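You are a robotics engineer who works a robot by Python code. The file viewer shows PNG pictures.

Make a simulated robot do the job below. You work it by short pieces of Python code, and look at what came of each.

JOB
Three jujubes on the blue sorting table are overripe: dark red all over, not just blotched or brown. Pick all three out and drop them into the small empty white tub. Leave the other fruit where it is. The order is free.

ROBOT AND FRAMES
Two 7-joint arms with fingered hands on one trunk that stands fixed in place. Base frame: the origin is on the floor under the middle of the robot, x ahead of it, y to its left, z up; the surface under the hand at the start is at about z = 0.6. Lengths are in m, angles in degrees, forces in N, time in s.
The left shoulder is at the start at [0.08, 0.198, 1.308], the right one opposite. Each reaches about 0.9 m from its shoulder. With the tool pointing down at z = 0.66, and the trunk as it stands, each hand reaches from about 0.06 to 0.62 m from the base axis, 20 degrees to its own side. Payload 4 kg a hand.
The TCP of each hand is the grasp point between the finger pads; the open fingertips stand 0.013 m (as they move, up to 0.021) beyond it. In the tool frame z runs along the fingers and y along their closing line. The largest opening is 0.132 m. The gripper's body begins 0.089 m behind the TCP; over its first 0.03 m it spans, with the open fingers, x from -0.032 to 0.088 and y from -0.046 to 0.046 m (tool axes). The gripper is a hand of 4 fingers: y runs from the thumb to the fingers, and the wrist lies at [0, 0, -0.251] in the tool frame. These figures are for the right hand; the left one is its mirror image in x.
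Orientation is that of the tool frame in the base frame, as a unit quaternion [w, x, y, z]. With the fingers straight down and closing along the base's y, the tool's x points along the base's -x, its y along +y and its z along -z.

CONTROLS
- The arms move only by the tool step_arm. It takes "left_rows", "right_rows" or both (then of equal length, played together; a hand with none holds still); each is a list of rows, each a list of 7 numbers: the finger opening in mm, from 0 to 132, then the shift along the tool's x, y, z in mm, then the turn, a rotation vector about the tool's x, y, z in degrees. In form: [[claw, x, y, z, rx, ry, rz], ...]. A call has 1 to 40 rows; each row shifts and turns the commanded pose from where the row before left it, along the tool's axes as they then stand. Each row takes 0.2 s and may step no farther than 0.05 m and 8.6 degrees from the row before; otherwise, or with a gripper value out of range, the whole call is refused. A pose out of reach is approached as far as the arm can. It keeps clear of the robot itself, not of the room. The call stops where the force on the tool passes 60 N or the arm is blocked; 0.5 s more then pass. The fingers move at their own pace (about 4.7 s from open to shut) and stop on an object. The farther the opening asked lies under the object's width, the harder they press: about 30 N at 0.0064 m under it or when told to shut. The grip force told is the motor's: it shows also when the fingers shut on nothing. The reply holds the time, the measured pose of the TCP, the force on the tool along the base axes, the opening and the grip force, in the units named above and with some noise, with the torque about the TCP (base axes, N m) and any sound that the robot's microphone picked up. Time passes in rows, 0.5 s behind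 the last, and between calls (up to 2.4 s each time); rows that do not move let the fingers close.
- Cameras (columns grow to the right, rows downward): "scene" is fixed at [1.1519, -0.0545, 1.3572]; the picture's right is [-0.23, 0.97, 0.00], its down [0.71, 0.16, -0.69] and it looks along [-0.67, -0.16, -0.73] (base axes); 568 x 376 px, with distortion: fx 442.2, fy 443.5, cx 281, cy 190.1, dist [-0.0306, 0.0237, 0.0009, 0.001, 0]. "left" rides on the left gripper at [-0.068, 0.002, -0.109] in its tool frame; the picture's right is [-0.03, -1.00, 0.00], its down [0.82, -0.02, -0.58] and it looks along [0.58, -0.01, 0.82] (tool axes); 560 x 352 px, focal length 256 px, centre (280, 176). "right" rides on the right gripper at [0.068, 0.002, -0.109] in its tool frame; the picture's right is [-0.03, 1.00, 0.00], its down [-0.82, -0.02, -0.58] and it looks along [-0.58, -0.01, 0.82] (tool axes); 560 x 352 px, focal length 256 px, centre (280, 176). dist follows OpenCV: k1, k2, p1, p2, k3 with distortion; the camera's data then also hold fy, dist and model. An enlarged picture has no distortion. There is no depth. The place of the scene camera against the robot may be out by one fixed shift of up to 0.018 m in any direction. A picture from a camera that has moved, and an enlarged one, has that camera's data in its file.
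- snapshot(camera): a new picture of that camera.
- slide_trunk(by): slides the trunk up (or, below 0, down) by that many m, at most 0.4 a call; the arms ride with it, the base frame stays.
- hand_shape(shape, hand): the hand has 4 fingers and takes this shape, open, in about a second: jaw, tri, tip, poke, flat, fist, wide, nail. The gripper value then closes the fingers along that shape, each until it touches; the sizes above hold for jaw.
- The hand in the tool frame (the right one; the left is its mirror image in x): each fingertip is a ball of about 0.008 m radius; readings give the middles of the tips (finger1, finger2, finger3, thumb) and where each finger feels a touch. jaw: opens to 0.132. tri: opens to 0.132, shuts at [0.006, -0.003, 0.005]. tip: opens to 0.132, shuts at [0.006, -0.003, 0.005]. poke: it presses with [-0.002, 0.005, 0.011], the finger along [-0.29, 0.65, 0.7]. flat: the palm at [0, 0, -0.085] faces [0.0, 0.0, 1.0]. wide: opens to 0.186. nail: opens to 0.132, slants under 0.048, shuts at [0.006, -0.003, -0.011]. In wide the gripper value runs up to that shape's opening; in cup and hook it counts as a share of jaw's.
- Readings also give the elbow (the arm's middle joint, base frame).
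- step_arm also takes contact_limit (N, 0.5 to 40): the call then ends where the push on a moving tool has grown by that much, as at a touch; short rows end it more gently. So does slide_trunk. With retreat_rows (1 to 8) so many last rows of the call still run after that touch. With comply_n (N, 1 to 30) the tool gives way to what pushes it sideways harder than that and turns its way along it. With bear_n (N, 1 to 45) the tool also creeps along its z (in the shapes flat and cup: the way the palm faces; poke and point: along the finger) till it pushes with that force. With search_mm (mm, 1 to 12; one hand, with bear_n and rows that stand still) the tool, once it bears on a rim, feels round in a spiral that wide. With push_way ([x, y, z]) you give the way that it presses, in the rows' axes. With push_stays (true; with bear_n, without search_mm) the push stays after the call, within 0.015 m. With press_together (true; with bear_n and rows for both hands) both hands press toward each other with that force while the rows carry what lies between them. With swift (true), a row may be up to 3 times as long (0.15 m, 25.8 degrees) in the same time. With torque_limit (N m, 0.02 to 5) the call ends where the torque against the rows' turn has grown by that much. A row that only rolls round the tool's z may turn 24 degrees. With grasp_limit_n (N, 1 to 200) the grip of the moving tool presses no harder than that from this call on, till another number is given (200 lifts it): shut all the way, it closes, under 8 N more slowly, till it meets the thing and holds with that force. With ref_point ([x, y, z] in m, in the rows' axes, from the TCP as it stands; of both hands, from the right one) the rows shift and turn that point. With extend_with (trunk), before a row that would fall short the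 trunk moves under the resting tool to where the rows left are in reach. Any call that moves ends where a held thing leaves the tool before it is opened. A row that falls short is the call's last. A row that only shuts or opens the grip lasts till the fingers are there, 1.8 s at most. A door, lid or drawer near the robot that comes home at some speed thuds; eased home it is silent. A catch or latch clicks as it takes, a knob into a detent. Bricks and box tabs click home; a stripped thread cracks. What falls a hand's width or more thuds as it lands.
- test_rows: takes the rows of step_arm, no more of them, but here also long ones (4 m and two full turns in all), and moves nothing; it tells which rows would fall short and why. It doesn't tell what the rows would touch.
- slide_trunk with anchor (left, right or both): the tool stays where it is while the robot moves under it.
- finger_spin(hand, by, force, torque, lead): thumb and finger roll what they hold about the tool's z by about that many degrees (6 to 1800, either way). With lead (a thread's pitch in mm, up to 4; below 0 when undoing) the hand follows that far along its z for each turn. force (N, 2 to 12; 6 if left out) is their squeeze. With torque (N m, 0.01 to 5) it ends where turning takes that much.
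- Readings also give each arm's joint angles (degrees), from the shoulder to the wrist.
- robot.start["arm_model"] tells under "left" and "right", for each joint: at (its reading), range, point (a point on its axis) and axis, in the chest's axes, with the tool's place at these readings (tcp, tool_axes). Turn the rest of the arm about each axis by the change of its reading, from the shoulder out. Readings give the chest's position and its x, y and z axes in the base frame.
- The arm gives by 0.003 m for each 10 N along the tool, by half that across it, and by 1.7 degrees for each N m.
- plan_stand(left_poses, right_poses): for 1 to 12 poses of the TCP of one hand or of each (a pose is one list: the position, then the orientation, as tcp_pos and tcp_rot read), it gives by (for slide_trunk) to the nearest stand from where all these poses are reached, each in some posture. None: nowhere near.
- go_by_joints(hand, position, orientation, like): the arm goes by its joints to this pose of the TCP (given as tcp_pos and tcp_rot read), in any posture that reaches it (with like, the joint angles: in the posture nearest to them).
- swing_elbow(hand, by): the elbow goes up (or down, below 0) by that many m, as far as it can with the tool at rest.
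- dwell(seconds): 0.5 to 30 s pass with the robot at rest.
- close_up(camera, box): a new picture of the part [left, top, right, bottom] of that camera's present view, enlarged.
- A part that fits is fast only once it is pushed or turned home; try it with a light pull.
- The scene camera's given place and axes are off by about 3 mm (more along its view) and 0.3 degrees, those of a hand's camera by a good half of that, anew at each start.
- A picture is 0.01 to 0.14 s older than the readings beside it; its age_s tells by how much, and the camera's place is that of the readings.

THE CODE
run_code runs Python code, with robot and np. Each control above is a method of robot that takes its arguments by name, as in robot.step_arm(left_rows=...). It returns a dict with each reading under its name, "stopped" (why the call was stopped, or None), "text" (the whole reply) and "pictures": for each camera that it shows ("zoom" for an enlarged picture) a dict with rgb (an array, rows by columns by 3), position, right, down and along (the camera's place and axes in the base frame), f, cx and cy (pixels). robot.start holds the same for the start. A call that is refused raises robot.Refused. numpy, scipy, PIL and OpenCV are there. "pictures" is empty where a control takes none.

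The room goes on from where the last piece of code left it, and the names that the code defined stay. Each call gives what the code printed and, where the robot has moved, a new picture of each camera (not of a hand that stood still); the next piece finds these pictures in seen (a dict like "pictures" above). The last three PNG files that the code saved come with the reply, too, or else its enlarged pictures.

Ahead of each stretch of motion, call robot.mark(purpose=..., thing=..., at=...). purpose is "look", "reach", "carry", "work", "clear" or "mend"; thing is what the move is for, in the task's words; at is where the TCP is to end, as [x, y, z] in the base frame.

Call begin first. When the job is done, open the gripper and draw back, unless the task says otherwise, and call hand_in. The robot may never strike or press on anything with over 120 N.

Request:
begin()

```text
The code runs in /workdir/runs/start0.
time: 0.0
left_tcp_pos: [0.3793, 0.0806, 0.9108]
left_tcp_rot: [0.0, 0.0, 1.0, 0.0]
left_contact_force: [0.6, 0.2, -0.3]
left_torque: [-0.02, 0.0, 0.05]
left_gripper_width: 0.1318
left_gripper_force: 0.1
left_shape: jaw
left_fingertips: [[-0.0184, 0.0738, 0.0045], [0.0179, 0.074, 0.0051], [0.0181, -0.0741, 0.0048], [-0.0177, -0.0744, 0.0037]]
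left_joint angles: [-21.2, -37.2, 75.0, 77.7, 113.9, 155.0, -134.9]
left_elbow: [0.1088, 0.1862, 1.0638]
right_tcp_pos: [0.3838, -0.2514, 0.9093]
right_tcp_rot: [-0.001, 0.0, 1.0, 0.001]
right_contact_force: [0.5, -0.2, -0.9]
right_torque: [0.02, -0.03, 0.04]
right_gripper_width: 0.1321
right_gripper_force: 0.0
right_shape: jaw
right_fingertips: [[0.0169, 0.0742, 0.0049], [-0.0175, 0.0741, 0.0056], [-0.0179, -0.0742, 0.0051], [0.0179, -0.074, 0.0046]]
right_joint angles: [10.1, -37.7, 70.8, 83.8, 109.6, 159.8, 9.5]
right_elbow: [0.0984, -0.1987, 1.0553]
trunk travel left (down, up): [-0.717, 0.123]
chest position: [0.0014, -0.0006, 1.3078]
chest axes: [[1.0, 0.0002, -0.0011], [-0.0002, 1.0, 0.0003], [0.0011, -0.0003, 1.0]]
at 0 s; pictures: scene, right, left
```

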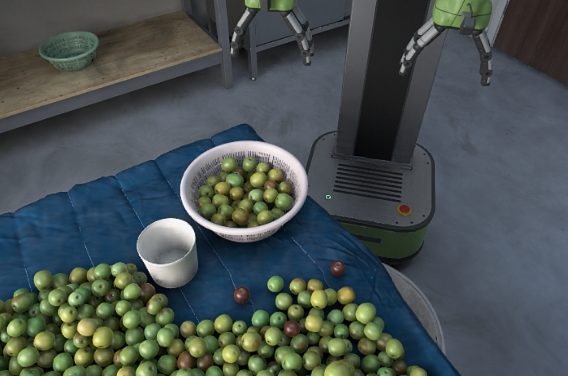

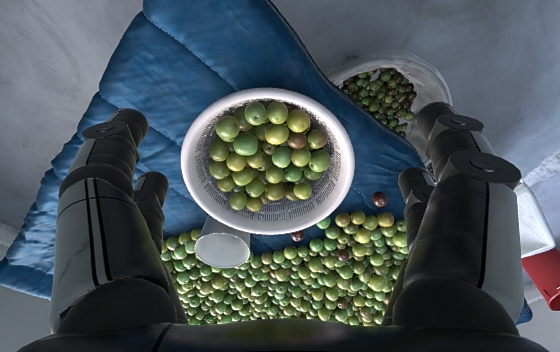

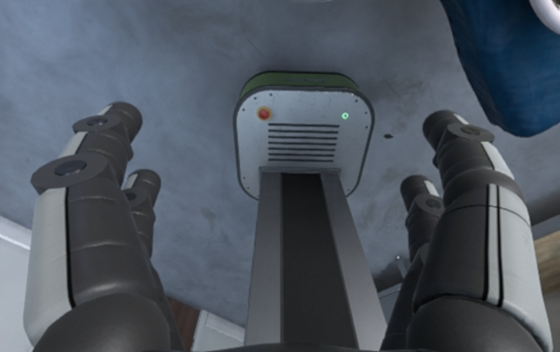

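```python
from PIL import Image
import numpy as np
print(robot.start.keys())
for k,p in robot.start['pictures'].items():
    print(k,{a:b for a,b in p.items() if a!='rgb'})
print(robot.start['arm_model'])
Z={}
def cu(name,cam,box):
    r=robot.close_up(camera=cam,box=box)
    p=r['pictures']['zoom']; Z[name]=p
    Image.fromarray(p['rgb']).save(name+'.png')
    print(name,p['rgb'].shape,{a:b for a,b in p.items() if a!='rgb'})
    return p
cu('a','scene',[220,240,400,360])
cu('b','scene',[0,240,204,376])
cu('c','scene',[160,280,305,376])
```

```text
dict_keys(['stopped', 'text', 'time', 'left_tcp_pos', 'left_tcp_rot', 'left_contact_force', 'left_torque', 'left_gripper_width', 'left_gripper_force', 'left_shape', 'left_fingertips', 'left_joint angles', 'left_elbow', 'right_tcp_pos', 'right_tcp_rot', 'right_contact_force', 'right_torque', 'right_gripper_width', 'right_gripper_force', 'right_shape', 'right_fingertips', 'right_joint angles', 'right_elbow', 'trunk travel left (down, up)', 'chest position', 'chest axes', 'pictures', 'arm_model'])
scene {'position': array([ 1.1519, -0.0545,  1.3572]), 'right': array([-0.2261,  0.9741,  0.    ]), 'down': array([ 0.7079,  0.1643, -0.687 ]), 'along': array([-0.6692, -0.1553, -0.7267]), 'f': 442.2, 'cx': 281.0, 'cy': 190.1, 'fy': 443.5, 'dist': array([-0.0306,  0.0237,  0.0009,  0.001 ,  0.    ]), 'model': 'radial', 'age_s': 0.088}
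right {'position': array([ 0.3152, -0.2505,  1.0184]), 'right': array([2.540e-02, 9.997e-01, 1.000e-04]), 'down': array([ 0.8162, -0.0207,  0.5775]), 'along': array([ 0.5773, -0.0146, -0.8164]), 'f': 256.1, 'cx': 280.0, 'cy': 176.0, 'age_s': 0.074}
left {'position': array([0.4495, 0.0819, 1.0197]), 'right': array([ 0.0236, -0.9998,  0.0012]), 'down': array([-0.8156, -0.0186,  0.5783]), 'along': array([-0.5781, -0.0146, -0.8159]), 'f': 256.1, 'cx': 280.0, 'cy': 176.0, 'age_s': 0.082}
{'left': {'at': [-21.21, -37.22, 74.95, 77.7, 113.89, 155.01, -134.88], 'range': [[-107.0, 107.0], [-66.0, 124.0], [-26.0, 95.0], [2.0, 147.0], [-164.0, 164.0], [-164.0, 164.0], [-172.0, 172.0]], 'point': [[0.0784, 0.198, 0.1002], [0.0785, 0.1979, 0.0002], [-0.016, 0.2346, -0.1337], [0.1065, 0.1871, -0.2443], [0.2031, 0.1496, -0.2348], [0.3777, 0.0818, -0.1455], [0.3778, 0.0818, -0.2155]], 'axis': [[-0.0011, 0.0003, 1.0], [-0.3618, -0.9322, -0.0001], [-0.3618, -0.9322, -0.0001], [-0.3618, -0.9322, -0.0001], [-0.8414, 0.3266, -0.4305], [-0.6117, 0.6136, 0.4993], [-0.0011, 0.0002, 1.0]], 'slides': [False, False, False, False, False, False, False], 'tcp': [0.378, 0.0818, -0.3968], 'tool_axes': [[-1.0, -0.0003, -0.0011], [-0.0003, 1.0, -0.0002], [0.0011, -0.0002, -1.0]]}, 'right': {'at': [10.1, -37.68, 70.82, 83.83, 109.64, 159.76, 9.53], 'range': [[-107.0, 107.0], [-66.0, 124.0], [-26.0, 95.0], [2.0, 147.0], [-164.0, 164.0], [-164.0, 164.0], [-172.0, 172.0]], 'point': [[0.0784, -0.1971, 0.1003], [0.0785, -0.1971, 0.0003], [-0.0224, -0.1792, -0.1327], [0.0978, -0.2006, -0.2535], [0.1996, -0.2187, -0.2412], [0.3815, -0.2511, -0.1469], [0.3816, -0.2511, -0.2169]], 'axis': [[0.0011, -0.0003, -1.0], [-0.1754, -0.9845, 0.0001], [-0.1754, -0.9845, 0.0001], [-0.1754, -0.9845, 0.0001], [0.877, -0.1562, 0.4545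], [0.8546, 0.1433, -0.4992], [0.0012, -0.0003, -1.0]], 'slides': [False, False, False, False, False, False, False], 'tcp': [0.3818, -0.2512, -0.3983], 'tool_axes': [[-1.0, -0.0001, -0.0012], [-0.0001, 1.0, -0.0003], [0.0012, -0.0003, -1.0]]}}
a (377, 568, 3) {'position': array([ 1.1519, -0.0545,  1.3572]), 'right': array([-0.2261,  0.9741,  0.    ]), 'down': array([ 0.7079,  0.1643, -0.687 ]), 'along': array([-0.6692, -0.1553, -0.7267]), 'f': 1384.3, 'cx': 193.0, 'cy': -156.0, 'age_s': 0.088}
b (377, 568, 3) {'position': array([ 1.1519, -0.0545,  1.3572]), 'right': array([-0.2261,  0.9741,  0.    ]), 'down': array([ 0.7079,  0.1643, -0.687 ]), 'along': array([-0.6692, -0.1553, -0.7267]), 'f': 1212.9, 'cx': 779.4, 'cy': -136.6, 'age_s': 0.088}
c (377, 568, 3) {'position': array([ 1.1519, -0.0545,  1.3572]), 'right': array([-0.2261,  0.9741,  0.    ]), 'down': array([ 0.7079,  0.1643, -0.687 ]), 'along': array([-0.6692, -0.1553, -0.7267]), 'f': 1721.8, 'cx': 474.3, 'cy': -349.4, 'age_s': 0.088}
at 0 s; pictures: a.png, b.png, c.png
```

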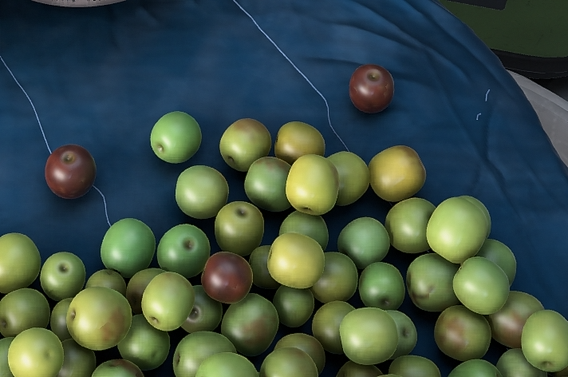

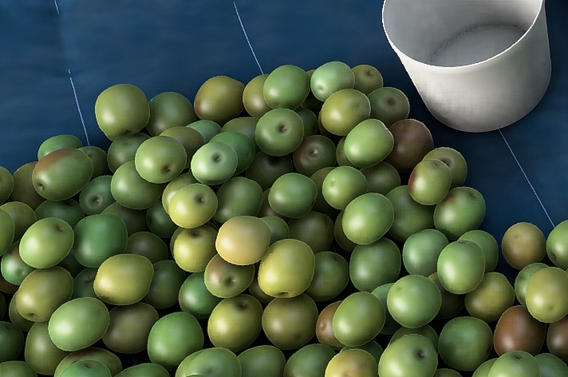

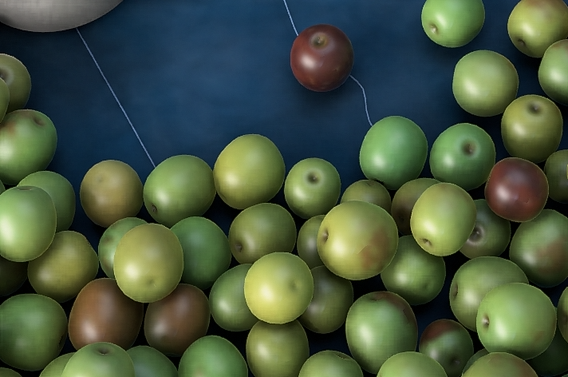

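```python
cu('s3','scene',[244,297,339,360])
cu('r1','right',[280,180,420,268])
cu('r2','right',[150,200,410,352])
```

```text
s3 (377, 568, 3) {'position': array([ 1.1519, -0.0545,  1.3572]), 'right': array([-0.2261,  0.9741,  0.    ]), 'down': array([ 0.7079,  0.1643, -0.687 ]), 'along': array([-0.6692, -0.1553, -0.7267]), 'f': 2632.9, 'cx': 221.8, 'cy': -635.3, 'age_s': 0.088}
r1 (352, 560, 3) {'position': array([ 0.3152, -0.2505,  1.0184]), 'right': array([2.540e-02, 9.997e-01, 1.000e-04]), 'down': array([ 0.8162, -0.0207,  0.5775]), 'along': array([ 0.5773, -0.0146, -0.8164]), 'f': 1024.4, 'cx': 0.0, 'cy': -16.0, 'age_s': 0.074}
r2 (352, 560, 3) {'position': array([ 0.3152, -0.2505,  1.0184]), 'right': array([2.540e-02, 9.997e-01, 1.000e-04]), 'down': array([ 0.8162, -0.0207,  0.5775]), 'along': array([ 0.5773, -0.0146, -0.8164]), 'f': 551.6, 'cx': 280.0, 'cy': -27.1, 'age_s': 0.074}
at 0 s; pictures: s3.png, r1.png, r2.png
```

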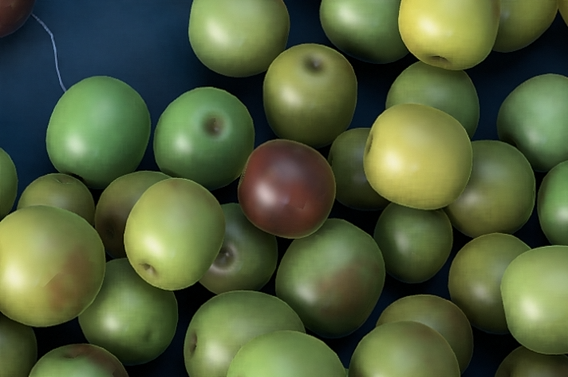

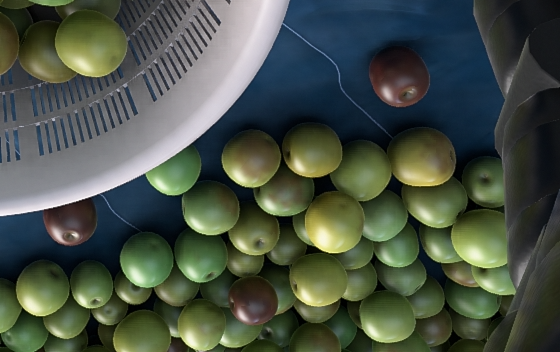

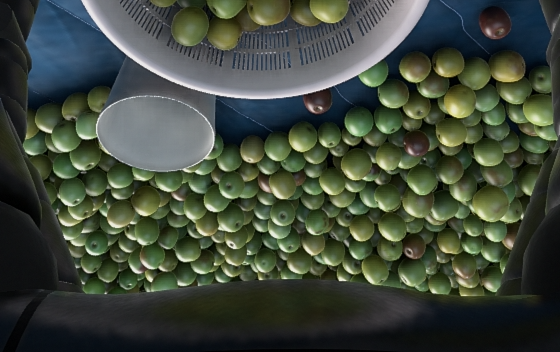

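```python
cu('r3','right',[315,270,408,329])
cu('r4','right',[235,255,328,314])
cu('r5','right',[160,220,290,302])
```

```text
r3 (352, 560, 3) {'position': array([ 0.3152, -0.2505,  1.0184]), 'right': array([2.540e-02, 9.997e-01, 1.000e-04]), 'down': array([ 0.8162, -0.0207,  0.5775]), 'along': array([ 0.5773, -0.0146, -0.8164]), 'f': 1528.0, 'cx': -206.2, 'cy': -560.8, 'age_s': 0.074}
r4 (352, 560, 3) {'position': array([ 0.3152, -0.2505,  1.0184]), 'right': array([2.540e-02, 9.997e-01, 1.000e-04]), 'down': array([ 0.8162, -0.0207,  0.5775]), 'along': array([ 0.5773, -0.0146, -0.8164]), 'f': 1528.0, 'cx': 271.1, 'cy': -471.3, 'age_s': 0.074}
r5 (352, 560, 3) {'position': array([ 0.3152, -0.2505,  1.0184]), 'right': array([2.540e-02, 9.997e-01, 1.000e-04]), 'down': array([ 0.8162, -0.0207,  0.5775]), 'along': array([ 0.5773, -0.0146, -0.8164]), 'f': 1099.4, 'cx': 516.1, 'cy': -188.9, 'age_s': 0.074}
at 0 s; pictures: r3.png, r4.png, r5.png
```

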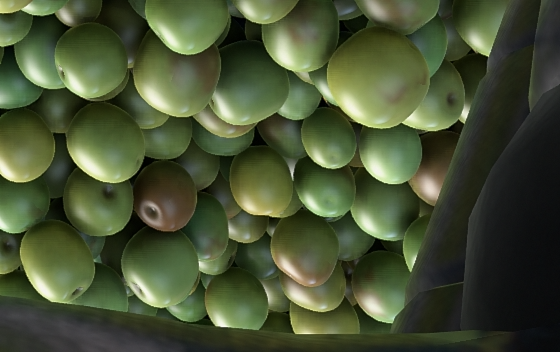

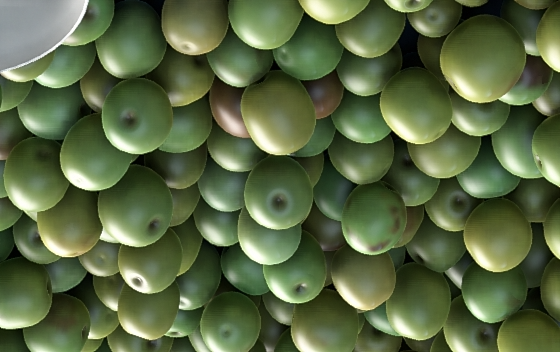

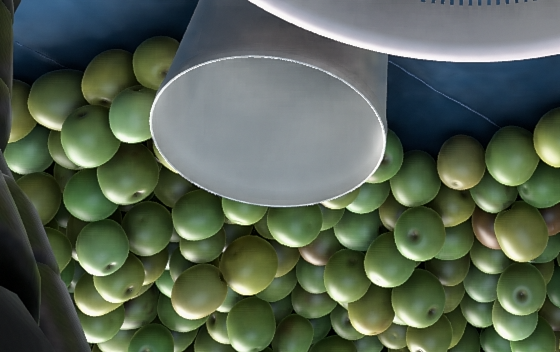

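```python
def ray(p,u,v):
    d=p['along']+p['right']*(u-p['cx'])/p['f']+p['down']*(v-p['cy'])/p.get('fy',p['f'])
    return np.array(p['position']),d/np.linalg.norm(d)
def tri(*rs):
    A=np.zeros((3,3));b=np.zeros(3)
    for o,d in rs:
        M=np.eye(3)-np.outer(d,d);A+=M;b+=M@o
    x=np.linalg.solve(A,b)
    return x,[np.linalg.norm(np.cross(x-o,d)) for o,d in rs]
def proj(p,x):
    d=np.array(x)-p['position']; z=d@p['along']
    return np.array([p['cx']+p['f']*(d@p['right'])/z,p['cy']+p.get('fy',p['f'])*(d@p['down'])/z])
def atz(r,z):
    o,d=r; return o+d*(z-o[2])/d[2]
np.set_printoptions(precision=4,suppress=True)
pairs={'A':((371.5,88),(399,77),46,60),'B':((70,171.5),(70,219),51,55),'C':((227,277),(253,300),50,48),
'g1':((175.5,137),(173,167),51,55),'g2':((397.5,173.5),(421,157),55,62),'g3':((128,247),(147,259),55,54),'g4':((296,260),(318,279),56,55),'g5':((313,184),(334,222),54,60)}
for k,(a,b,wa,wb) in pairs.items():
    ra=ray(Z['a'],*a); rb=ray(Z['r1'],*b)
    x,e=tri(ra,rb)
    print(k,x,np.array(e), 'diam',wa/Z['a']['f']*((x-ra[0])@Z['a']['along']),wb/Z['r1']['f']*((x-rb[0])@Z['r1']['along']))
cu('tub','scene',[105,205,235,291])
cu('col','scene',[160,130,330,243])
```

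```text
A [ 0.6565 -0.0565  0.624 ] [0.0014 0.0014] diam 0.0287336594733537 0.030233249255163512
B [ 0.7555 -0.222   0.6253] [0.0004 0.0004] diam 0.030325986676884888 0.030856319419452702
C [ 0.8078 -0.1162  0.6419] [0.001 0.001] diam 0.02743914159613486 0.027634970703318565
g1 [ 0.7176 -0.1667  0.6237] [0.0005 0.0005] diam 0.030986677249485322 0.029706523791990437
g2 [ 0.7129 -0.0333  0.6243] [0.0017 0.0017] diam 0.032703912679287975 0.03317895472484386
g3 [ 0.7935 -0.1763  0.623 ] [0.0005 0.0005] diam 0.03148192875614502 0.03151522282480414
g4 [ 0.7897 -0.0814  0.6422] [0.0014 0.0014] diam 0.030994224659725296 0.03106378619664474
g5 [ 0.7417 -0.0803  0.6429] [0.0015 0.0015] diam 0.03111307775972958 0.03222826611526029
tub (377, 568, 3) {'position': array([ 1.1519, -0.0545,  1.3572]), 'right': array([-0.2261,  0.9741,  0.    ]), 'down': array([ 0.7079,  0.1643, -0.687 ]), 'along': array([-0.6692, -0.1553, -0.7267]), 'f': 1916.7, 'cx': 767.5, 'cy': -63.1, 'age_s': 0.088}
col (377, 568, 3) {'position': array([ 1.1519, -0.0545,  1.3572]), 'right': array([-0.2261,  0.9741,  0.    ]), 'down': array([ 0.7079,  0.1643, -0.687 ]), 'along': array([-0.6692, -0.1553, -0.7267]), 'f': 1473.1, 'cx': 404.4, 'cy': 200.2, 'age_s': 0.088}
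at 0 s; pictures: tub.png, col.png
```

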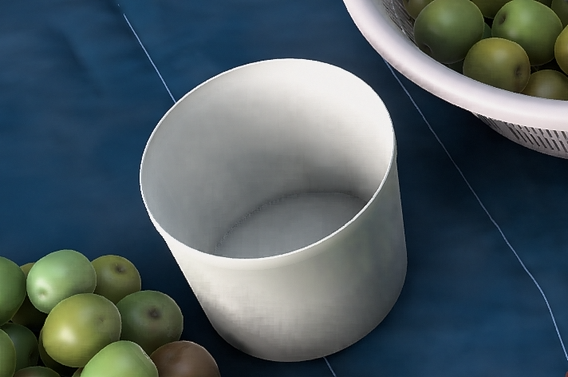

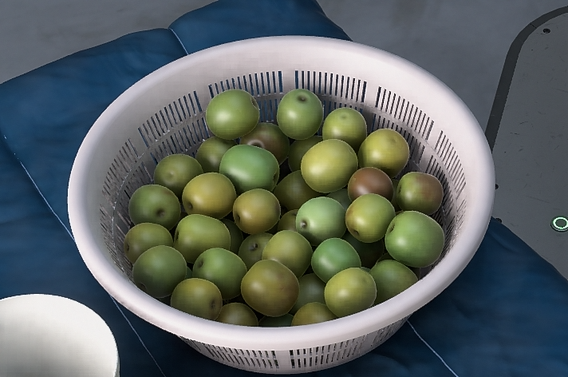

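```python
from scipy.optimize import least_squares
from scipy.spatial.transform import Rotation as R
def fitcircle(obs,x0):
    def res(q):
        out=[]
        for p,pts in obs:
            for u,v in pts:
                x=atz(ray(p,u,v),q[2]); out.append(np.hypot(x[0]-q[0],x[1]-q[1])-q[3])
        return out
    s=least_squares(res,x0); return s.x,np.abs(s.fun).max()
tub=fitcircle([(Z['tub'],[(140,180),(290,58),(396,140),(250,263),(175,104),(360,213),(170,238),(360,78)]),(Z['r5'],[(150,120),(255,55),(387,142),(285,206),(200,190),(340,78)])],[.72,-.35,.7,.05])
print(tub)
pr=robot.start['pictures']['right']
col=fitcircle([(Z['col'],[(68,205),(290,36),(495,180),(270,350)]),(pr,[(181,160),(268,88),(355,165),(268,235)])],[.55,-.26,.7,.12])
print(col)
def quat(Rm):
    q=R.from_matrix(Rm).as_quat(); return [q[3],q[0],q[1],q[2]]
def mat(q): return R.from_quat([q[1],q[2],q[3],q[0]]).as_matrix()
R0=mat([0,0,1,0])
def ori(yaw=0,tilt=0,tdir=0):
    # yaw about base z; then lean the fingers toward azimuth tdir by tilt
    ax=np.array([np.sin(np.radians(tdir)),-np.cos(np.radians(tdir)),0])
    return R.from_rotvec(ax*np.radians(tilt)).as_matrix()@R.from_euler('z',yaw,degrees=True).as_matrix()@R0
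print(ori(0,20))
A=np.array([0.6565,-0.0565,0.62]);B=np.array([0.7555,-0.222,0.62]);C=np.array([0.8078,-0.1162,0.64]);T=np.array([*tub[0][:2],0.73])
for tilt in (0,10,20,30,40):
    for yaw in (0,):
        q=quat(ori(yaw,tilt))
        r=robot.plan_stand(right_poses=[[*p,*q] for p in (A,B,C,T,C+[0,0,.12])])
        print(tilt,yaw,r['text'])
```

```text
(array([ 0.7182, -0.3735,  0.698 ,  0.0534]), np.float64(0.0019093444805822202))
(array([ 0.5419, -0.2742,  0.6969,  0.1333]), np.float64(0.0028962645642886253))
[[-0.9397  0.      0.342 ]
 [ 0.      1.      0.    ]
 [-0.342   0.     -0.9397]]
0 0 by: None
10 0 by: None
20 0 by: None
30 0 by: -0.4
40 0 by: -0.4
at 0 s; pictures: scene
```

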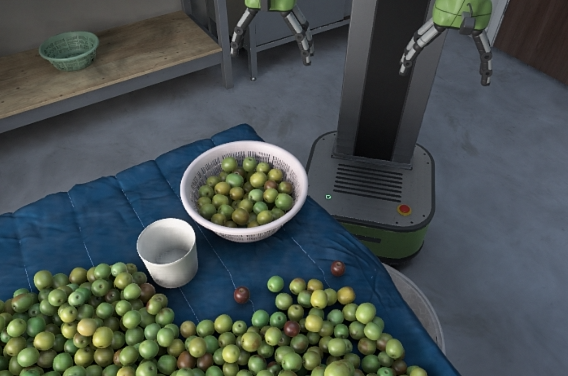

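```python
import cv2
ps=robot.start['pictures']['scene']
def sray(u,v):
    K=np.array([[ps['f'],0,ps['cx']],[0,ps['fy'],ps['cy']],[0,0,1]])
    n=cv2.undistortPoints(np.array([[[u,v]]],float),K,ps['dist'])[0,0]
    d=ps['along']+ps['right']*n[0]+ps['down']*n[1]
    return ps['position'],d/np.linalg.norm(d)
for uv in [(247,124),(308,197),(345,230),(382,265),(420,322),(458,375),(155,160),(0,213)]:
    print(uv,atz(sray(*uv),0.605))
AM=robot.start['arm_model']['right']
def fk(q,AM=AM):
    Tm=np.eye(4); pts=[]
    for i in range(7):
        p=np.array(AM['point'][i]);a=np.array(AM['axis'][i]);a=a/np.linalg.norm(a)
        pts.append(Tm[:3,:3]@p+Tm[:3,3])
        Rm=R.from_rotvec(a*np.radians(q[i]-AM['at'][i])).as_matrix()
        M=np.eye(4);M[:3,:3]=Rm;M[:3,3]=p-Rm@p
        Tm=Tm@M
    return Tm[:3,:3]@np.array(AM['tcp'])+Tm[:3,3],Tm[:3,:3]@np.array(AM['tool_axes']).T,np.array(pts)
lo,hi=np.array(AM['range']).T
def ik(p,Rm,zc,q0=None):
    q0=np.array(AM['at'] if q0 is None else q0)
    def res(q):
        a,b,_=fk(q)
        return np.r_[(a+[0.0014,-0.0006,zc]-p)*100,R.from_matrix(b@Rm.T).as_rotvec()*20,(q-q0)*1e-4]
    s=least_squares(res,q0,bounds=(lo+3,hi-3))
    return s.x,np.linalg.norm(s.fun[:6]),fk(s.x)[2]+[0,0,zc]
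for nm,p in (('A',A),('B',B),('C',C),('T',T)):
    az=np.degrees(np.arctan2(p[1]+0.197,p[0]-0.08))
    for dz in (-0.2,-0.25,-0.3,-0.35,-0.4):
        for tilt in (0,5,10,15,20,25,30,35,40):
            q,e,pts=ik(p,ori(0,tilt,az),1.3078+dz)
            if e<0.02:
                print(nm,dz,'min tilt',tilt,q.round(0),'elbow',pts[3].round(3));break
```

```text
(247, 124) [ 0.2391 -0.3616  0.605 ]
(308, 197) [ 0.4664 -0.1496  0.605 ]
(345, 230) [ 0.5431 -0.054   0.605 ]
(382, 265) [0.6153 0.0305 0.605 ]
(420, 322) [0.7246 0.1077 0.605 ]
(458, 375) [0.8083 0.172  0.605 ]
(155, 160) [ 0.4296 -0.5469  0.605 ]
(0, 213) [ 0.671  -0.8166  0.605 ]
A -0.2 min tilt 0 [-14.  54.   2.  27. 149.  99.  73.] elbow [ 0.366 -0.127  0.946]
A -0.25 min tilt 0 [-14.  48.  12.  33. 142. 114.  66.] elbow [ 0.357 -0.129  0.891]
A -0.3 min tilt 0 [-14.  46.  18.  37. 136. 126.  59.] elbow [ 0.357 -0.129  0.849]
A -0.35 min tilt 0 [-14.  47.  21.  39. 128. 137.  52.] elbow [ 0.362 -0.128  0.814]
A -0.4 min tilt 0 [-14.  49.  24.  40. 119. 149.  43.] elbow [ 0.369 -0.126  0.785]
B -0.2 min tilt 20 [  2.  55.  -1.  25. 161.  71.  68.] elbow [ 0.374 -0.208  0.945]
B -0.25 min tilt 15 [  2.  60.  -0.  25. 156.  83.  64.] elbow [ 0.388 -0.208  0.923]
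B -0.3 min tilt 15 [  2.  55.   9.  31. 151.  96.  59.] elbow [ 0.382 -0.208  0.87 ]
B -0.35 min tilt 10 [  2.  67.   3.  26. 147. 104.  55.] elbow [ 0.403 -0.209  0.87 ]
B -0.4 min tilt 10 [  2.  68.   7.  28. 143. 114.  51.] elbow [ 0.405 -0.209  0.835]
C -0.3 min tilt 25 [ -6.  66.  -1.  25. 158.  77.  75.] elbow [ 0.397 -0.161  0.902]
C -0.35 min tilt 25 [ -6.  63.   7.  29. 154.  88.  71.] elbow [ 0.396 -0.162  0.856]
C -0.4 min tilt 25 [ -6.  64.  10.  31. 151.  96.  67.] elbow [ 0.399 -0.161  0.823]
T -0.2 min tilt 10 [ 15.  58.   8.  29. 148. 103.  42.] elbow [ 0.379 -0.28   0.985]
T -0.25 min tilt 5 [ 15.  76.  -4.  22. 146. 107.  40.] elbow [ 0.4   -0.286  0.998]
T -0.3 min tilt 5 [ 15.  75.   1.  25. 140. 118.  35.] elbow [ 0.4   -0.286  0.959]
T -0.35 min tilt 5 [ 15.  79.   2.  24. 136. 125.  31.] elbow [ 0.403 -0.286  0.935]
T -0.4 min tilt 5 [ 15.  88.  -3.  22. 134. 128.  29.] elbow [ 0.405 -0.287  0.924]
at 0 s; pictures: none, as the robot has not moved
```

```python
from PIL import ImageDraw
def big(name,p,s=2,marks=()):
    im=Image.fromarray(p['rgb']).resize((p['rgb'].shape[1]*s,p['rgb'].shape[0]*s),Image.LANCZOS)
    im=Image.fromarray((255*(np.array(im)/255.)**0.7).astype(np.uint8))
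    d=ImageDraw.Draw(im)
    for lab,x,r in marks:
        u=(proj(p,x)+0.5)*s; rr=r*p['f']/((np.array(x)-p['position'])@p['along'])*s
        d.ellipse([u[0]-rr,u[1]-rr,u[0]+rr,u[1]+rr],outline=(255,0,255)); d.text((u[0]-4,u[1]-5),lab,fill=(255,255,255))
    im.save(name+'.png')
cu('rC','right',[297,224,390,283])
cu('hands','scene',[380,0,520,93])
big('rC',Z['rC']);big('s3',Z['s3'])
```

```text
rC (352, 560, 3) {'position': array([ 0.3152, -0.2505,  1.0184]), 'right': array([0.0254, 0.9997, 0.0001]), 'down': array([ 0.8162, -0.0207,  0.5775]), 'along': array([ 0.5773, -0.0146, -0.8164]), 'f': 1528.0, 'cx': -98.8, 'cy': -286.4, 'age_s': 0.074}
hands (377, 568, 3) {'position': array([ 1.1519, -0.0545,  1.3572]), 'right': array([-0.2261,  0.9741,  0.    ]), 'down': array([ 0.7079,  0.1643, -0.687 ]), 'along': array([-0.6692, -0.1553, -0.7267]), 'f': 1765.9, 'cx': -395.3, 'cy': 764.4, 'age_s': 0.088}
at 0 s; pictures: hands.png, rC.png, s3.png
```

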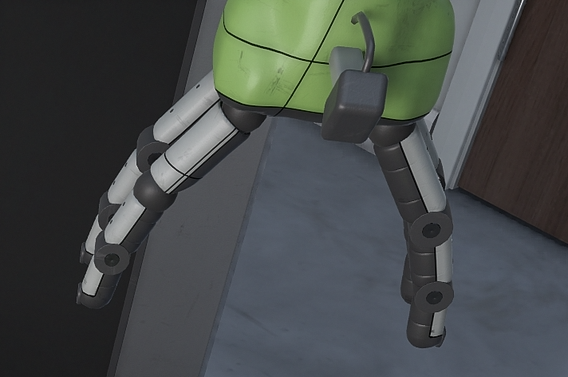

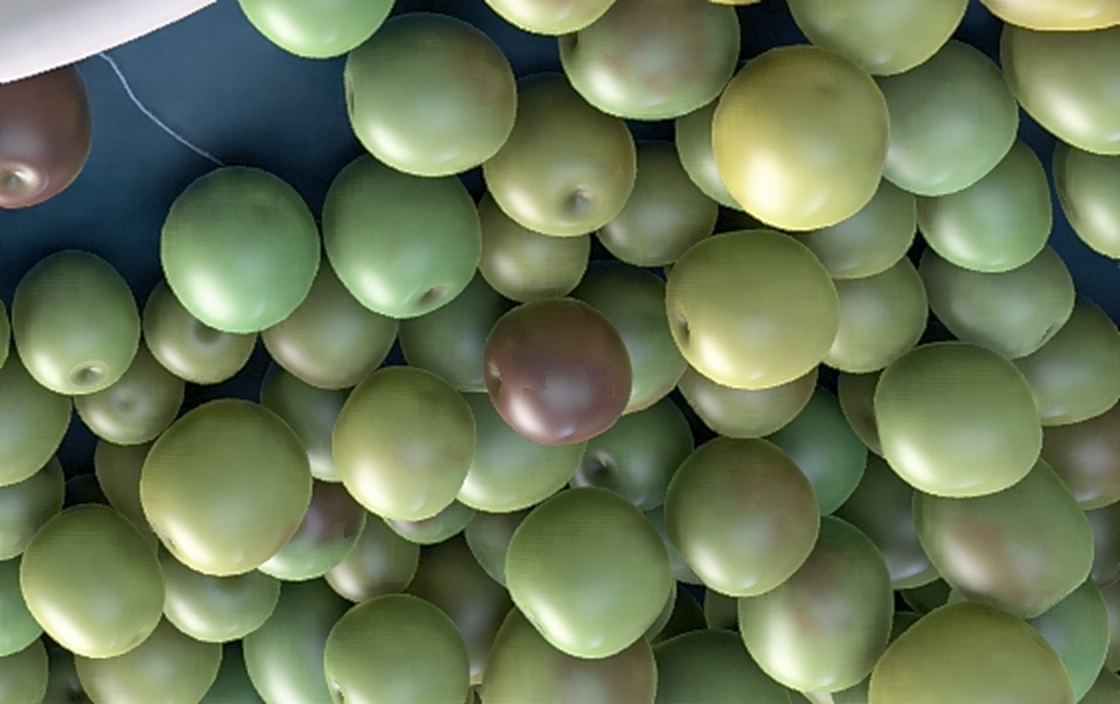

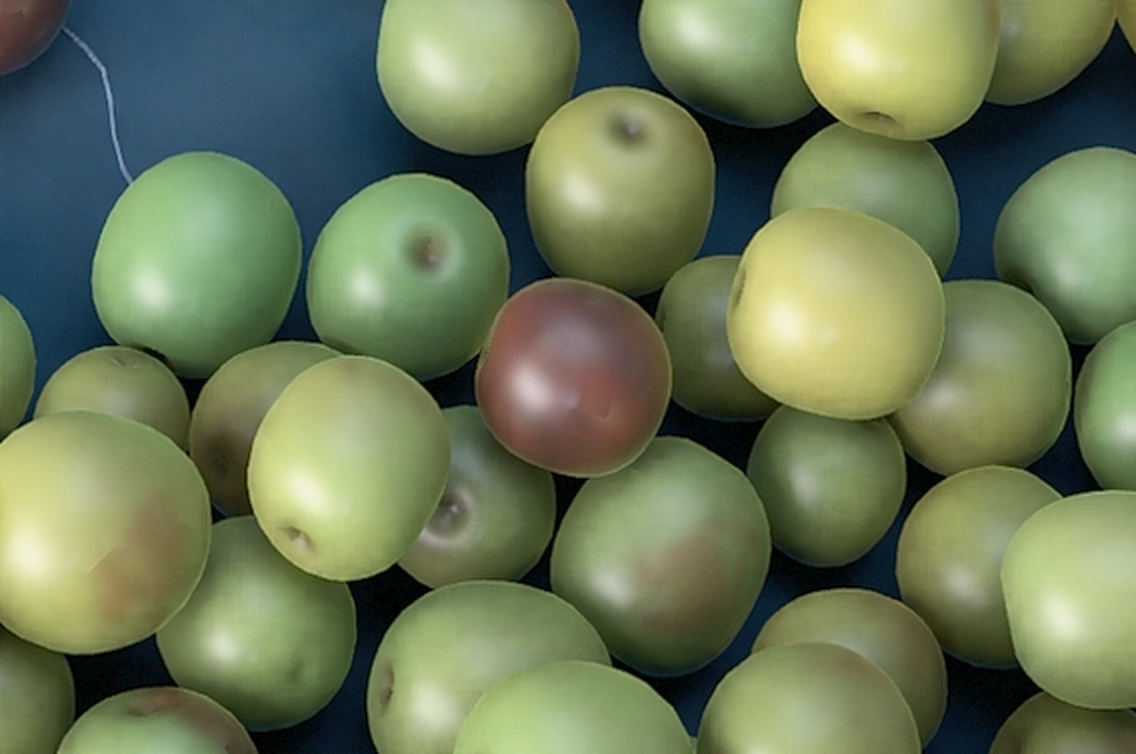

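```python
nb={'C':((573,377),(558,371),196),'g4':((835,313),(752,309),212),'h':((349,467),(404,443),210),'n1':((408,276),(402,236),203),'n2':((620,191),(559,155),197),'g3':((197,264),(240,249),215),
'n0':((478,55),(431,95),202),'n3':((660,556),(605,338),225),'n4':((470,498),(460,330),178),'n5':((735,338),(655,204),162),'n7':((490,690),(510,440),235),'n8':((570,775),(588,572),235),'k':((90,532),(226,487),242),'n9':((280,430),(330,322),180)}
NB={}
for k,(a,b,w) in nb.items():
    ra=ray(Z['s3'],a[0]/2-.5,a[1]/2-.5); rb=ray(Z['rC'],b[0]/2-.5,b[1]/2-.5)
    x,e=tri(ra,rb); r=w/4/Z['s3']['f']*((x-ra[0])@Z['s3']['along']); NB[k]=(x,r)
    d=(x-NB['C'][0])*1000
    print(k,x,'rel',d.round(0),'az',np.degrees(np.arctan2(d[1],d[0])).round(0),'r',round(r*1000,1),'err',round(e[0]*1000,1))
```

```text
C [ 0.8077 -0.1163  0.642 ] rel [0. 0. 0.] az 0.0 r 14.1 err 1.0
g4 [ 0.7898 -0.0815  0.6423] rel [-18.  35.   0.] az 117.0 r 15.4 err 1.3
h [ 0.8285 -0.1444  0.6425] rel [ 21. -28.   1.] az -54.0 r 14.9 err 0.8
n1 [ 0.789  -0.1453  0.6242] rel [-19. -29. -18.] az -123.0 r 15.2 err 0.9
n2 [ 0.7677 -0.1172  0.6232] rel [-40.  -1. -19.] az -179.0 r 15.0 err 0.8
g3 [ 0.7936 -0.1765  0.6229] rel [-14. -60. -19.] az -103.0 r 16.2 err 0.6
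n0 [ 0.7502 -0.1432  0.6234] rel [-58. -27. -19.] az -155.0 r 15.6 err 0.8
n3 [ 0.8227 -0.1006  0.6227] rel [ 15.  16. -19.] az 46.0 r 16.3 err 1.6
n4 [ 0.8201 -0.1296  0.6221] rel [ 12. -13. -20.] az -47.0 r 13.0 err 1.9
n5 [ 0.7857 -0.0958  0.6202] rel [-22.  21. -22.] az 137.0 r 12.1 err 0.9
n7 [ 0.8491 -0.1188  0.6272] rel [ 41.  -2. -15.] az -3.0 r 16.6 err 0.5
n8 [ 0.8662 -0.1043  0.6464] rel [58. 12.  4.] az 12.0 r 16.0 err 1.0
k [ 0.845  -0.1782  0.6401] rel [ 37. -62.  -2.] az -59.0 r 17.1 err 0.9
n9 [ 0.8162 -0.1576  0.6229] rel [  8. -41. -19.] az -78.0 r 13.2 err 0.3
at 0 s; pictures: none, as the robot has not moved
```

```python
robot.mark(purpose='reach',thing='first overripe jujube',at=[0.657,-0.057,0.625])
r=robot.hand_shape(shape='tip',hand='right'); print(r['text']); last=r
cu('hands','scene',[205,0,345,93])
```

```text
time: 0.9
left_tcp_pos: [0.3794, 0.0803, 0.9105]
left_tcp_rot: [0.0, 0.0, 1.0, 0.0]
left_contact_force: [-1.1, -0.6, 0.1]
left_torque: [0.02, -0.03, 0.0]
left_gripper_width: 0.1318
left_gripper_force: 0.1
left_shape: jaw
left_fingertips: [[-0.0184, 0.0738, 0.0045], [0.0179, 0.074, 0.0051], [0.0181, -0.0741, 0.0048], [-0.0177, -0.0744, 0.0037]]
left_joint angles: [-21.2, -37.2, 75.0, 77.6, 113.9, 155.0, -134.9]
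left_elbow: [0.112, 0.1868, 1.0663]
right_tcp_pos: [0.3838, -0.2516, 0.9091]
right_tcp_rot: [-0.001, 0.0, 1.0, 0.001]
right_contact_force: [-0.4, 0.3, -0.5]
right_torque: [0.03, -0.01, 0.0]
right_gripper_width: 0.1321
right_gripper_force: 0.1
right_shape: tip
right_fingertips: [[0.0169, 0.0742, 0.0049], [-0.0175, 0.0741, 0.0056], [-0.0179, -0.0742, 0.0051], [0.0179, -0.074, 0.0046]]
right_joint angles: [10.1, -37.7, 70.9, 83.7, 109.6, 159.8, 9.5]
right_elbow: [0.0984, -0.1987, 1.0553]
trunk travel left (down, up): [-0.717, 0.123]
chest position: [0.0014, -0.0006, 1.3078]
chest axes: [[1.0, 0.0, -0.0011], [0.0, 1.0, 0.0003], [0.0011, -0.0003, 1.0]]
hands (377, 568, 3) {'position': array([ 1.1519, -0.0545,  1.3572]), 'right': array([-0.2261,  0.9741,  0.    ]), 'down': array([ 0.7079,  0.1643, -0.687 ]), 'along': array([-0.6692, -0.1553, -0.7267]), 'f': 1773.6, 'cx': 308.5, 'cy': 765.4, 'age_s': 0.089}
at 1 s; pictures: scene, hands.png
```

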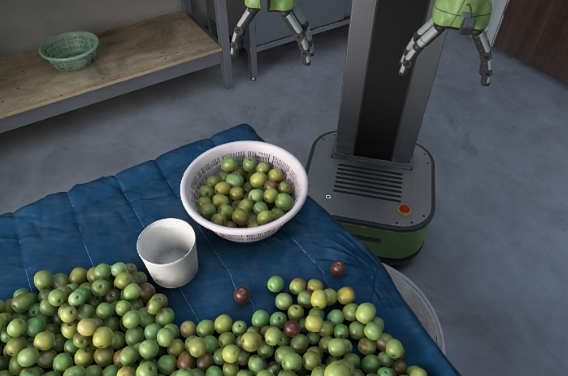

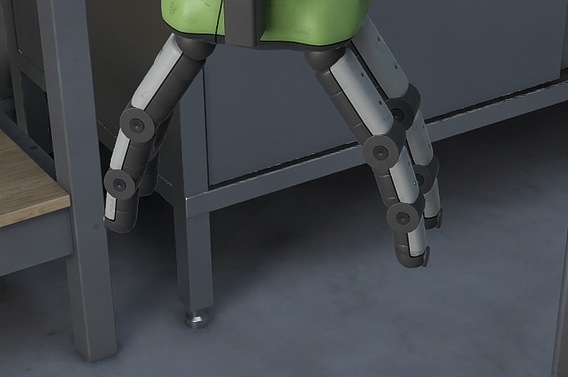

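```python
from scipy.spatial.transform import Slerp
def pose(r=None):
    r=r or last
    return np.array(r['right_tcp_pos']),mat(r['right_tcp_rot'])
def torows(poses,start=None):
    p,Rm=start or pose(); rows=[]
    for g,pn,Rn in poses:
        rows.append([float(g),*map(float,Rm.T@(pn-p)*1000),*map(float,R.from_matrix(Rm.T@Rn).as_rotvec(degrees=True))])
        p,Rm=pn,Rn
    return rows
def ease(n,a=0.25):
    t=(np.arange(n)+0.5)/n; v=np.minimum(1,np.minimum(t,1-t)/a); return np.cumsum(v)/v.sum()
def show(r):
    print('\n'.join(l for l in r['text'].split('\n') if not l.startswith('left') and not l.startswith('chest axes')))
p0,Rs=pose()
p1=np.array([0.643,-0.059,0.93])
n=28
poses=[(48,p0+(p1-p0)*s,ori(180*s,8*s,14)) for s in ease(n,0.2)]
rows=torows(poses)
print(np.linalg.norm(np.array(rows)[:,4:],axis=1).max())
t=robot.test_rows(right_rows=rows);print(t['text'])
```

```text
8.033387243272477
every row is in reach
right fingertips at the last pose, as now bent (base frame): [[0.661, -0.132, 0.925], [0.625, -0.132, 0.92], [0.624, 0.016, 0.925], [0.66, 0.016, 0.93]]
at 1 s; pictures: scene
```

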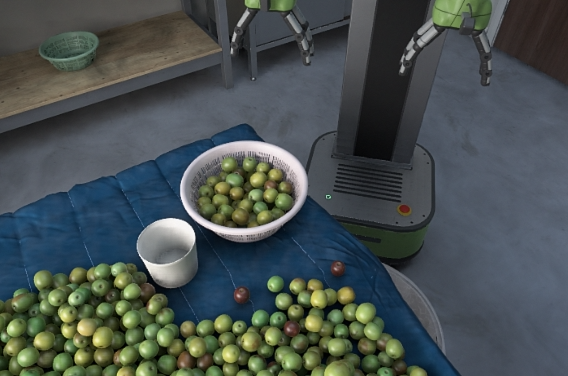

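```python
last=robot.step_arm(right_rows=rows); show(last)
```

```text
time: 7.4
right_tcp_pos: [0.6426, -0.0585, 0.9312]
right_tcp_rot: [-0.015, 0.997, -0.001, 0.069]
right_contact_force: [-0.4, -0.3, 0.0]
right_torque: [-0.01, 0.01, -0.03]
right_gripper_width: 0.0491
right_gripper_force: 0.0
right_shape: tip
right_fingertips: [[0.0176, 0.0318, 0.0048], [-0.0178, 0.0318, 0.0055], [-0.0176, -0.0324, 0.0047], [0.0192, -0.0324, 0.004]]
right_joint angles: [-14.0, 22.2, 53.7, 26.8, 141.3, 115.7, -114.5]
right_elbow: [0.3059, -0.141, 1.1478]
right joints allow a turn about the tool's z of: [300.0, -60.0]
trunk travel left (down, up): [-0.717, 0.123]
chest position: [0.0038, 0.0003, 1.3106]
at 7 s; pictures: scene, right
```

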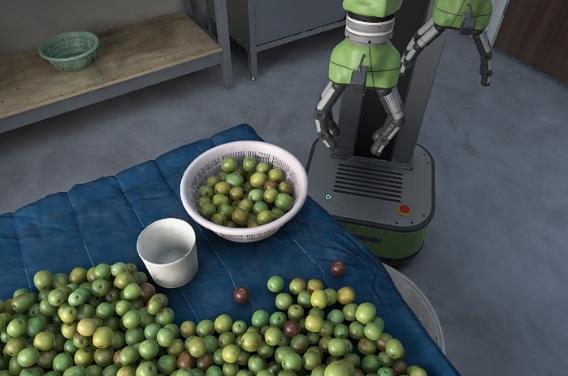

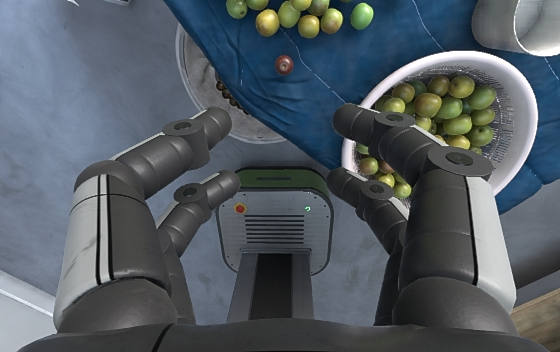

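```python
P1=seen['right']
cu('hand1','scene',[270,45,450,165])
cu('rA1','right',[220,0,380,100])
big('hand1',Z['hand1']);big('rA1',Z['rA1'])
```

```text
hand1 (377, 568, 3) {'position': array([ 1.1519, -0.0545,  1.3572]), 'right': array([-0.2261,  0.9741,  0.    ]), 'down': array([ 0.7079,  0.1643, -0.687 ]), 'along': array([-0.6692, -0.1553, -0.7267]), 'f': 1380.5, 'cx': 36.0, 'cy': 454.5, 'age_s': 0.106}
rA1 (352, 560, 3) {'position': array([ 0.6948, -0.0638,  1.0502]), 'right': array([-0.0252, -0.9991, -0.0346]), 'down': array([-0.8883,  0.0065,  0.4591]), 'along': array([-0.4585,  0.0423, -0.8878]), 'f': 896.4, 'cx': 210.0, 'cy': 616.0, 'age_s': 0.093}
at 7 s; pictures: hand1.png, rA1.png
```

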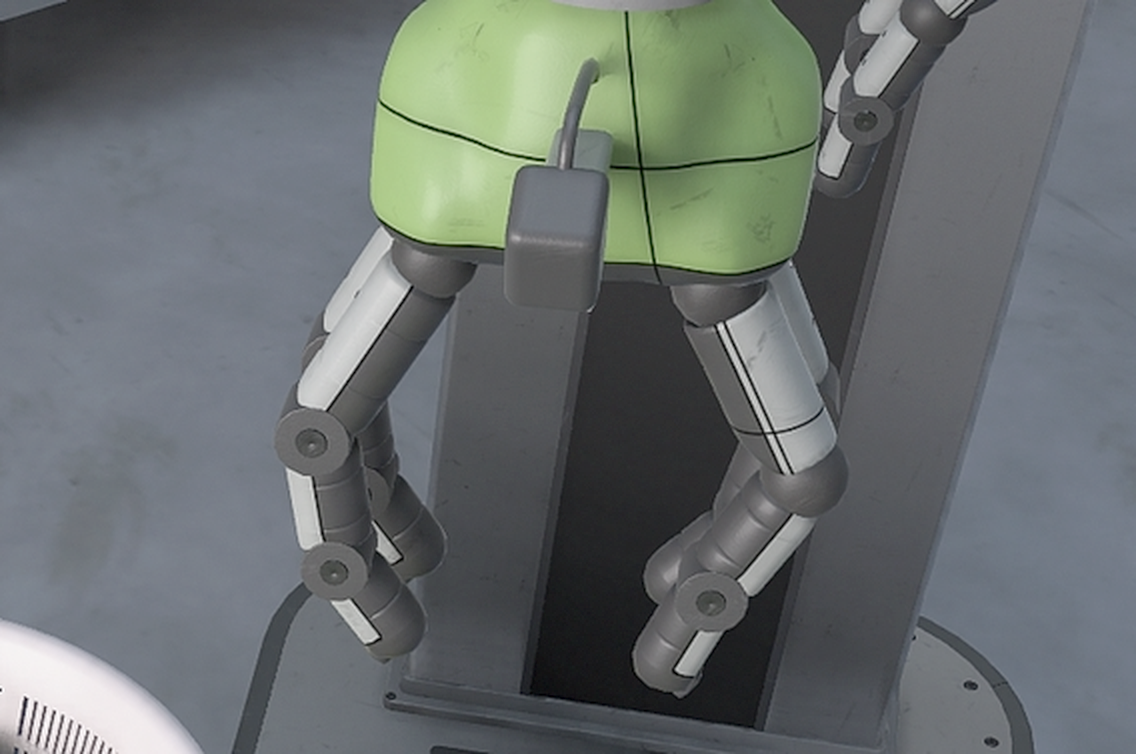

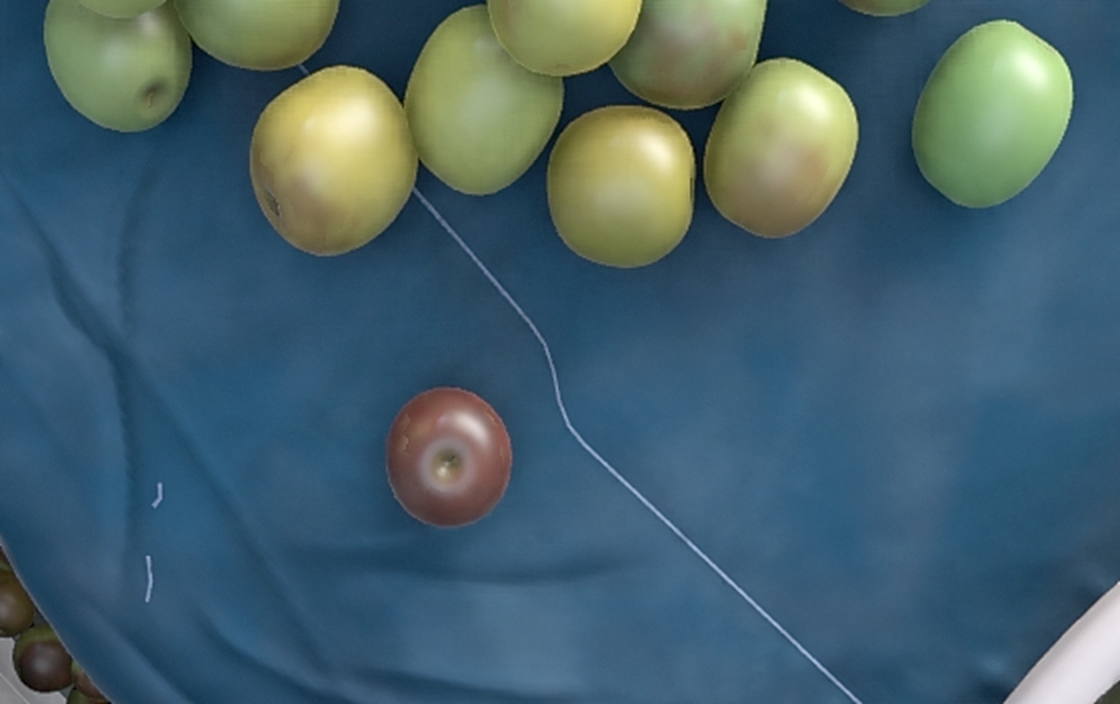

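```python
def r2(p,u,v): return ray(p,u/2-.5,v/2-.5)
for k,uv in {'A':(449,457),'g2':(333,160),'g1':(992,114)}.items():
    x,e=tri(r2(Z['rA1'],*uv),ray(Z['r1'],*pairs[k][1]))
    o,d=ray(Z['a'],*pairs[k][0]); off=(x-o)-((x-o)@d)*d
    print(k,x,np.array(e),'scene off',off)
p,Rm=pose()
tips=[p+Rm@np.array(t) for t in last['right_fingertips']]
for t,uv in zip(tips,[(390,622),(412,542),(677,574),(668,655)]):
    o,d=r2(Z['hand1'],*uv); print((proj(Z['hand1'],t)+.5)*2,uv,(t-o)-((t-o)@d)*d, proj(P1,t))
for nm,a,b in [('f1 pip disc',(311,441),(459,157)),('f1 dip disc',(333,571),(394,117)),('th dip disc',(710,602),(182,126)),('th pip ball',(805,478),(110,190))]:
    x,e=tri(r2(Z['hand1'],*a),ray(P1,*b)); print(nm,Rm.T@(x-p),np.array(e))
big('P1',P1,2,[(str(i),t,0.008) for i,t in enumerate(tips)])
big('hand1',Z['hand1'],2,[(str(i),t,0.008) for i,t in enumerate(tips)])
```

```text
A [ 0.6648 -0.0538  0.6147] [0.0004 0.0004] scene off [ 0.0104  0.0013 -0.0071]
g2 [ 0.7225 -0.0306  0.6151] [0.0005 0.0005] scene off [ 0.0116  0.001  -0.0069]
g1 [ 0.7268 -0.1659  0.6152] [0.0006 0.0006] scene off [ 0.0106  0.0006 -0.0063]
[398.8746 659.3208] (390, 622) [ 0.0052  0.0034 -0.0064] [345.5019 121.8644]
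[418.6716 583.8606] (412, 542) [ 0.006   0.0032 -0.0077] [337.5783 180.4217]
[685.6245 614.2778] (677, 574) [ 0.0058  0.0036 -0.0071] [223.5691 183.2649]
[676.6206 695.8152] (668, 655) [ 0.0059  0.0035 -0.0067] [211.5573 122.5781]
f1 pip disc [ 0.0298  0.0518 -0.0533] [0.0036 0.0036]
f1 dip disc [ 0.0301  0.0449 -0.0229] [0.0028 0.0028]
th dip disc [ 0.0313 -0.0347 -0.0283] [0.0014 0.0014]
th pip ball [ 0.0224 -0.05   -0.0546] [0.0026 0.0026]
at 7 s; pictures: P1.png, hand1.png
```

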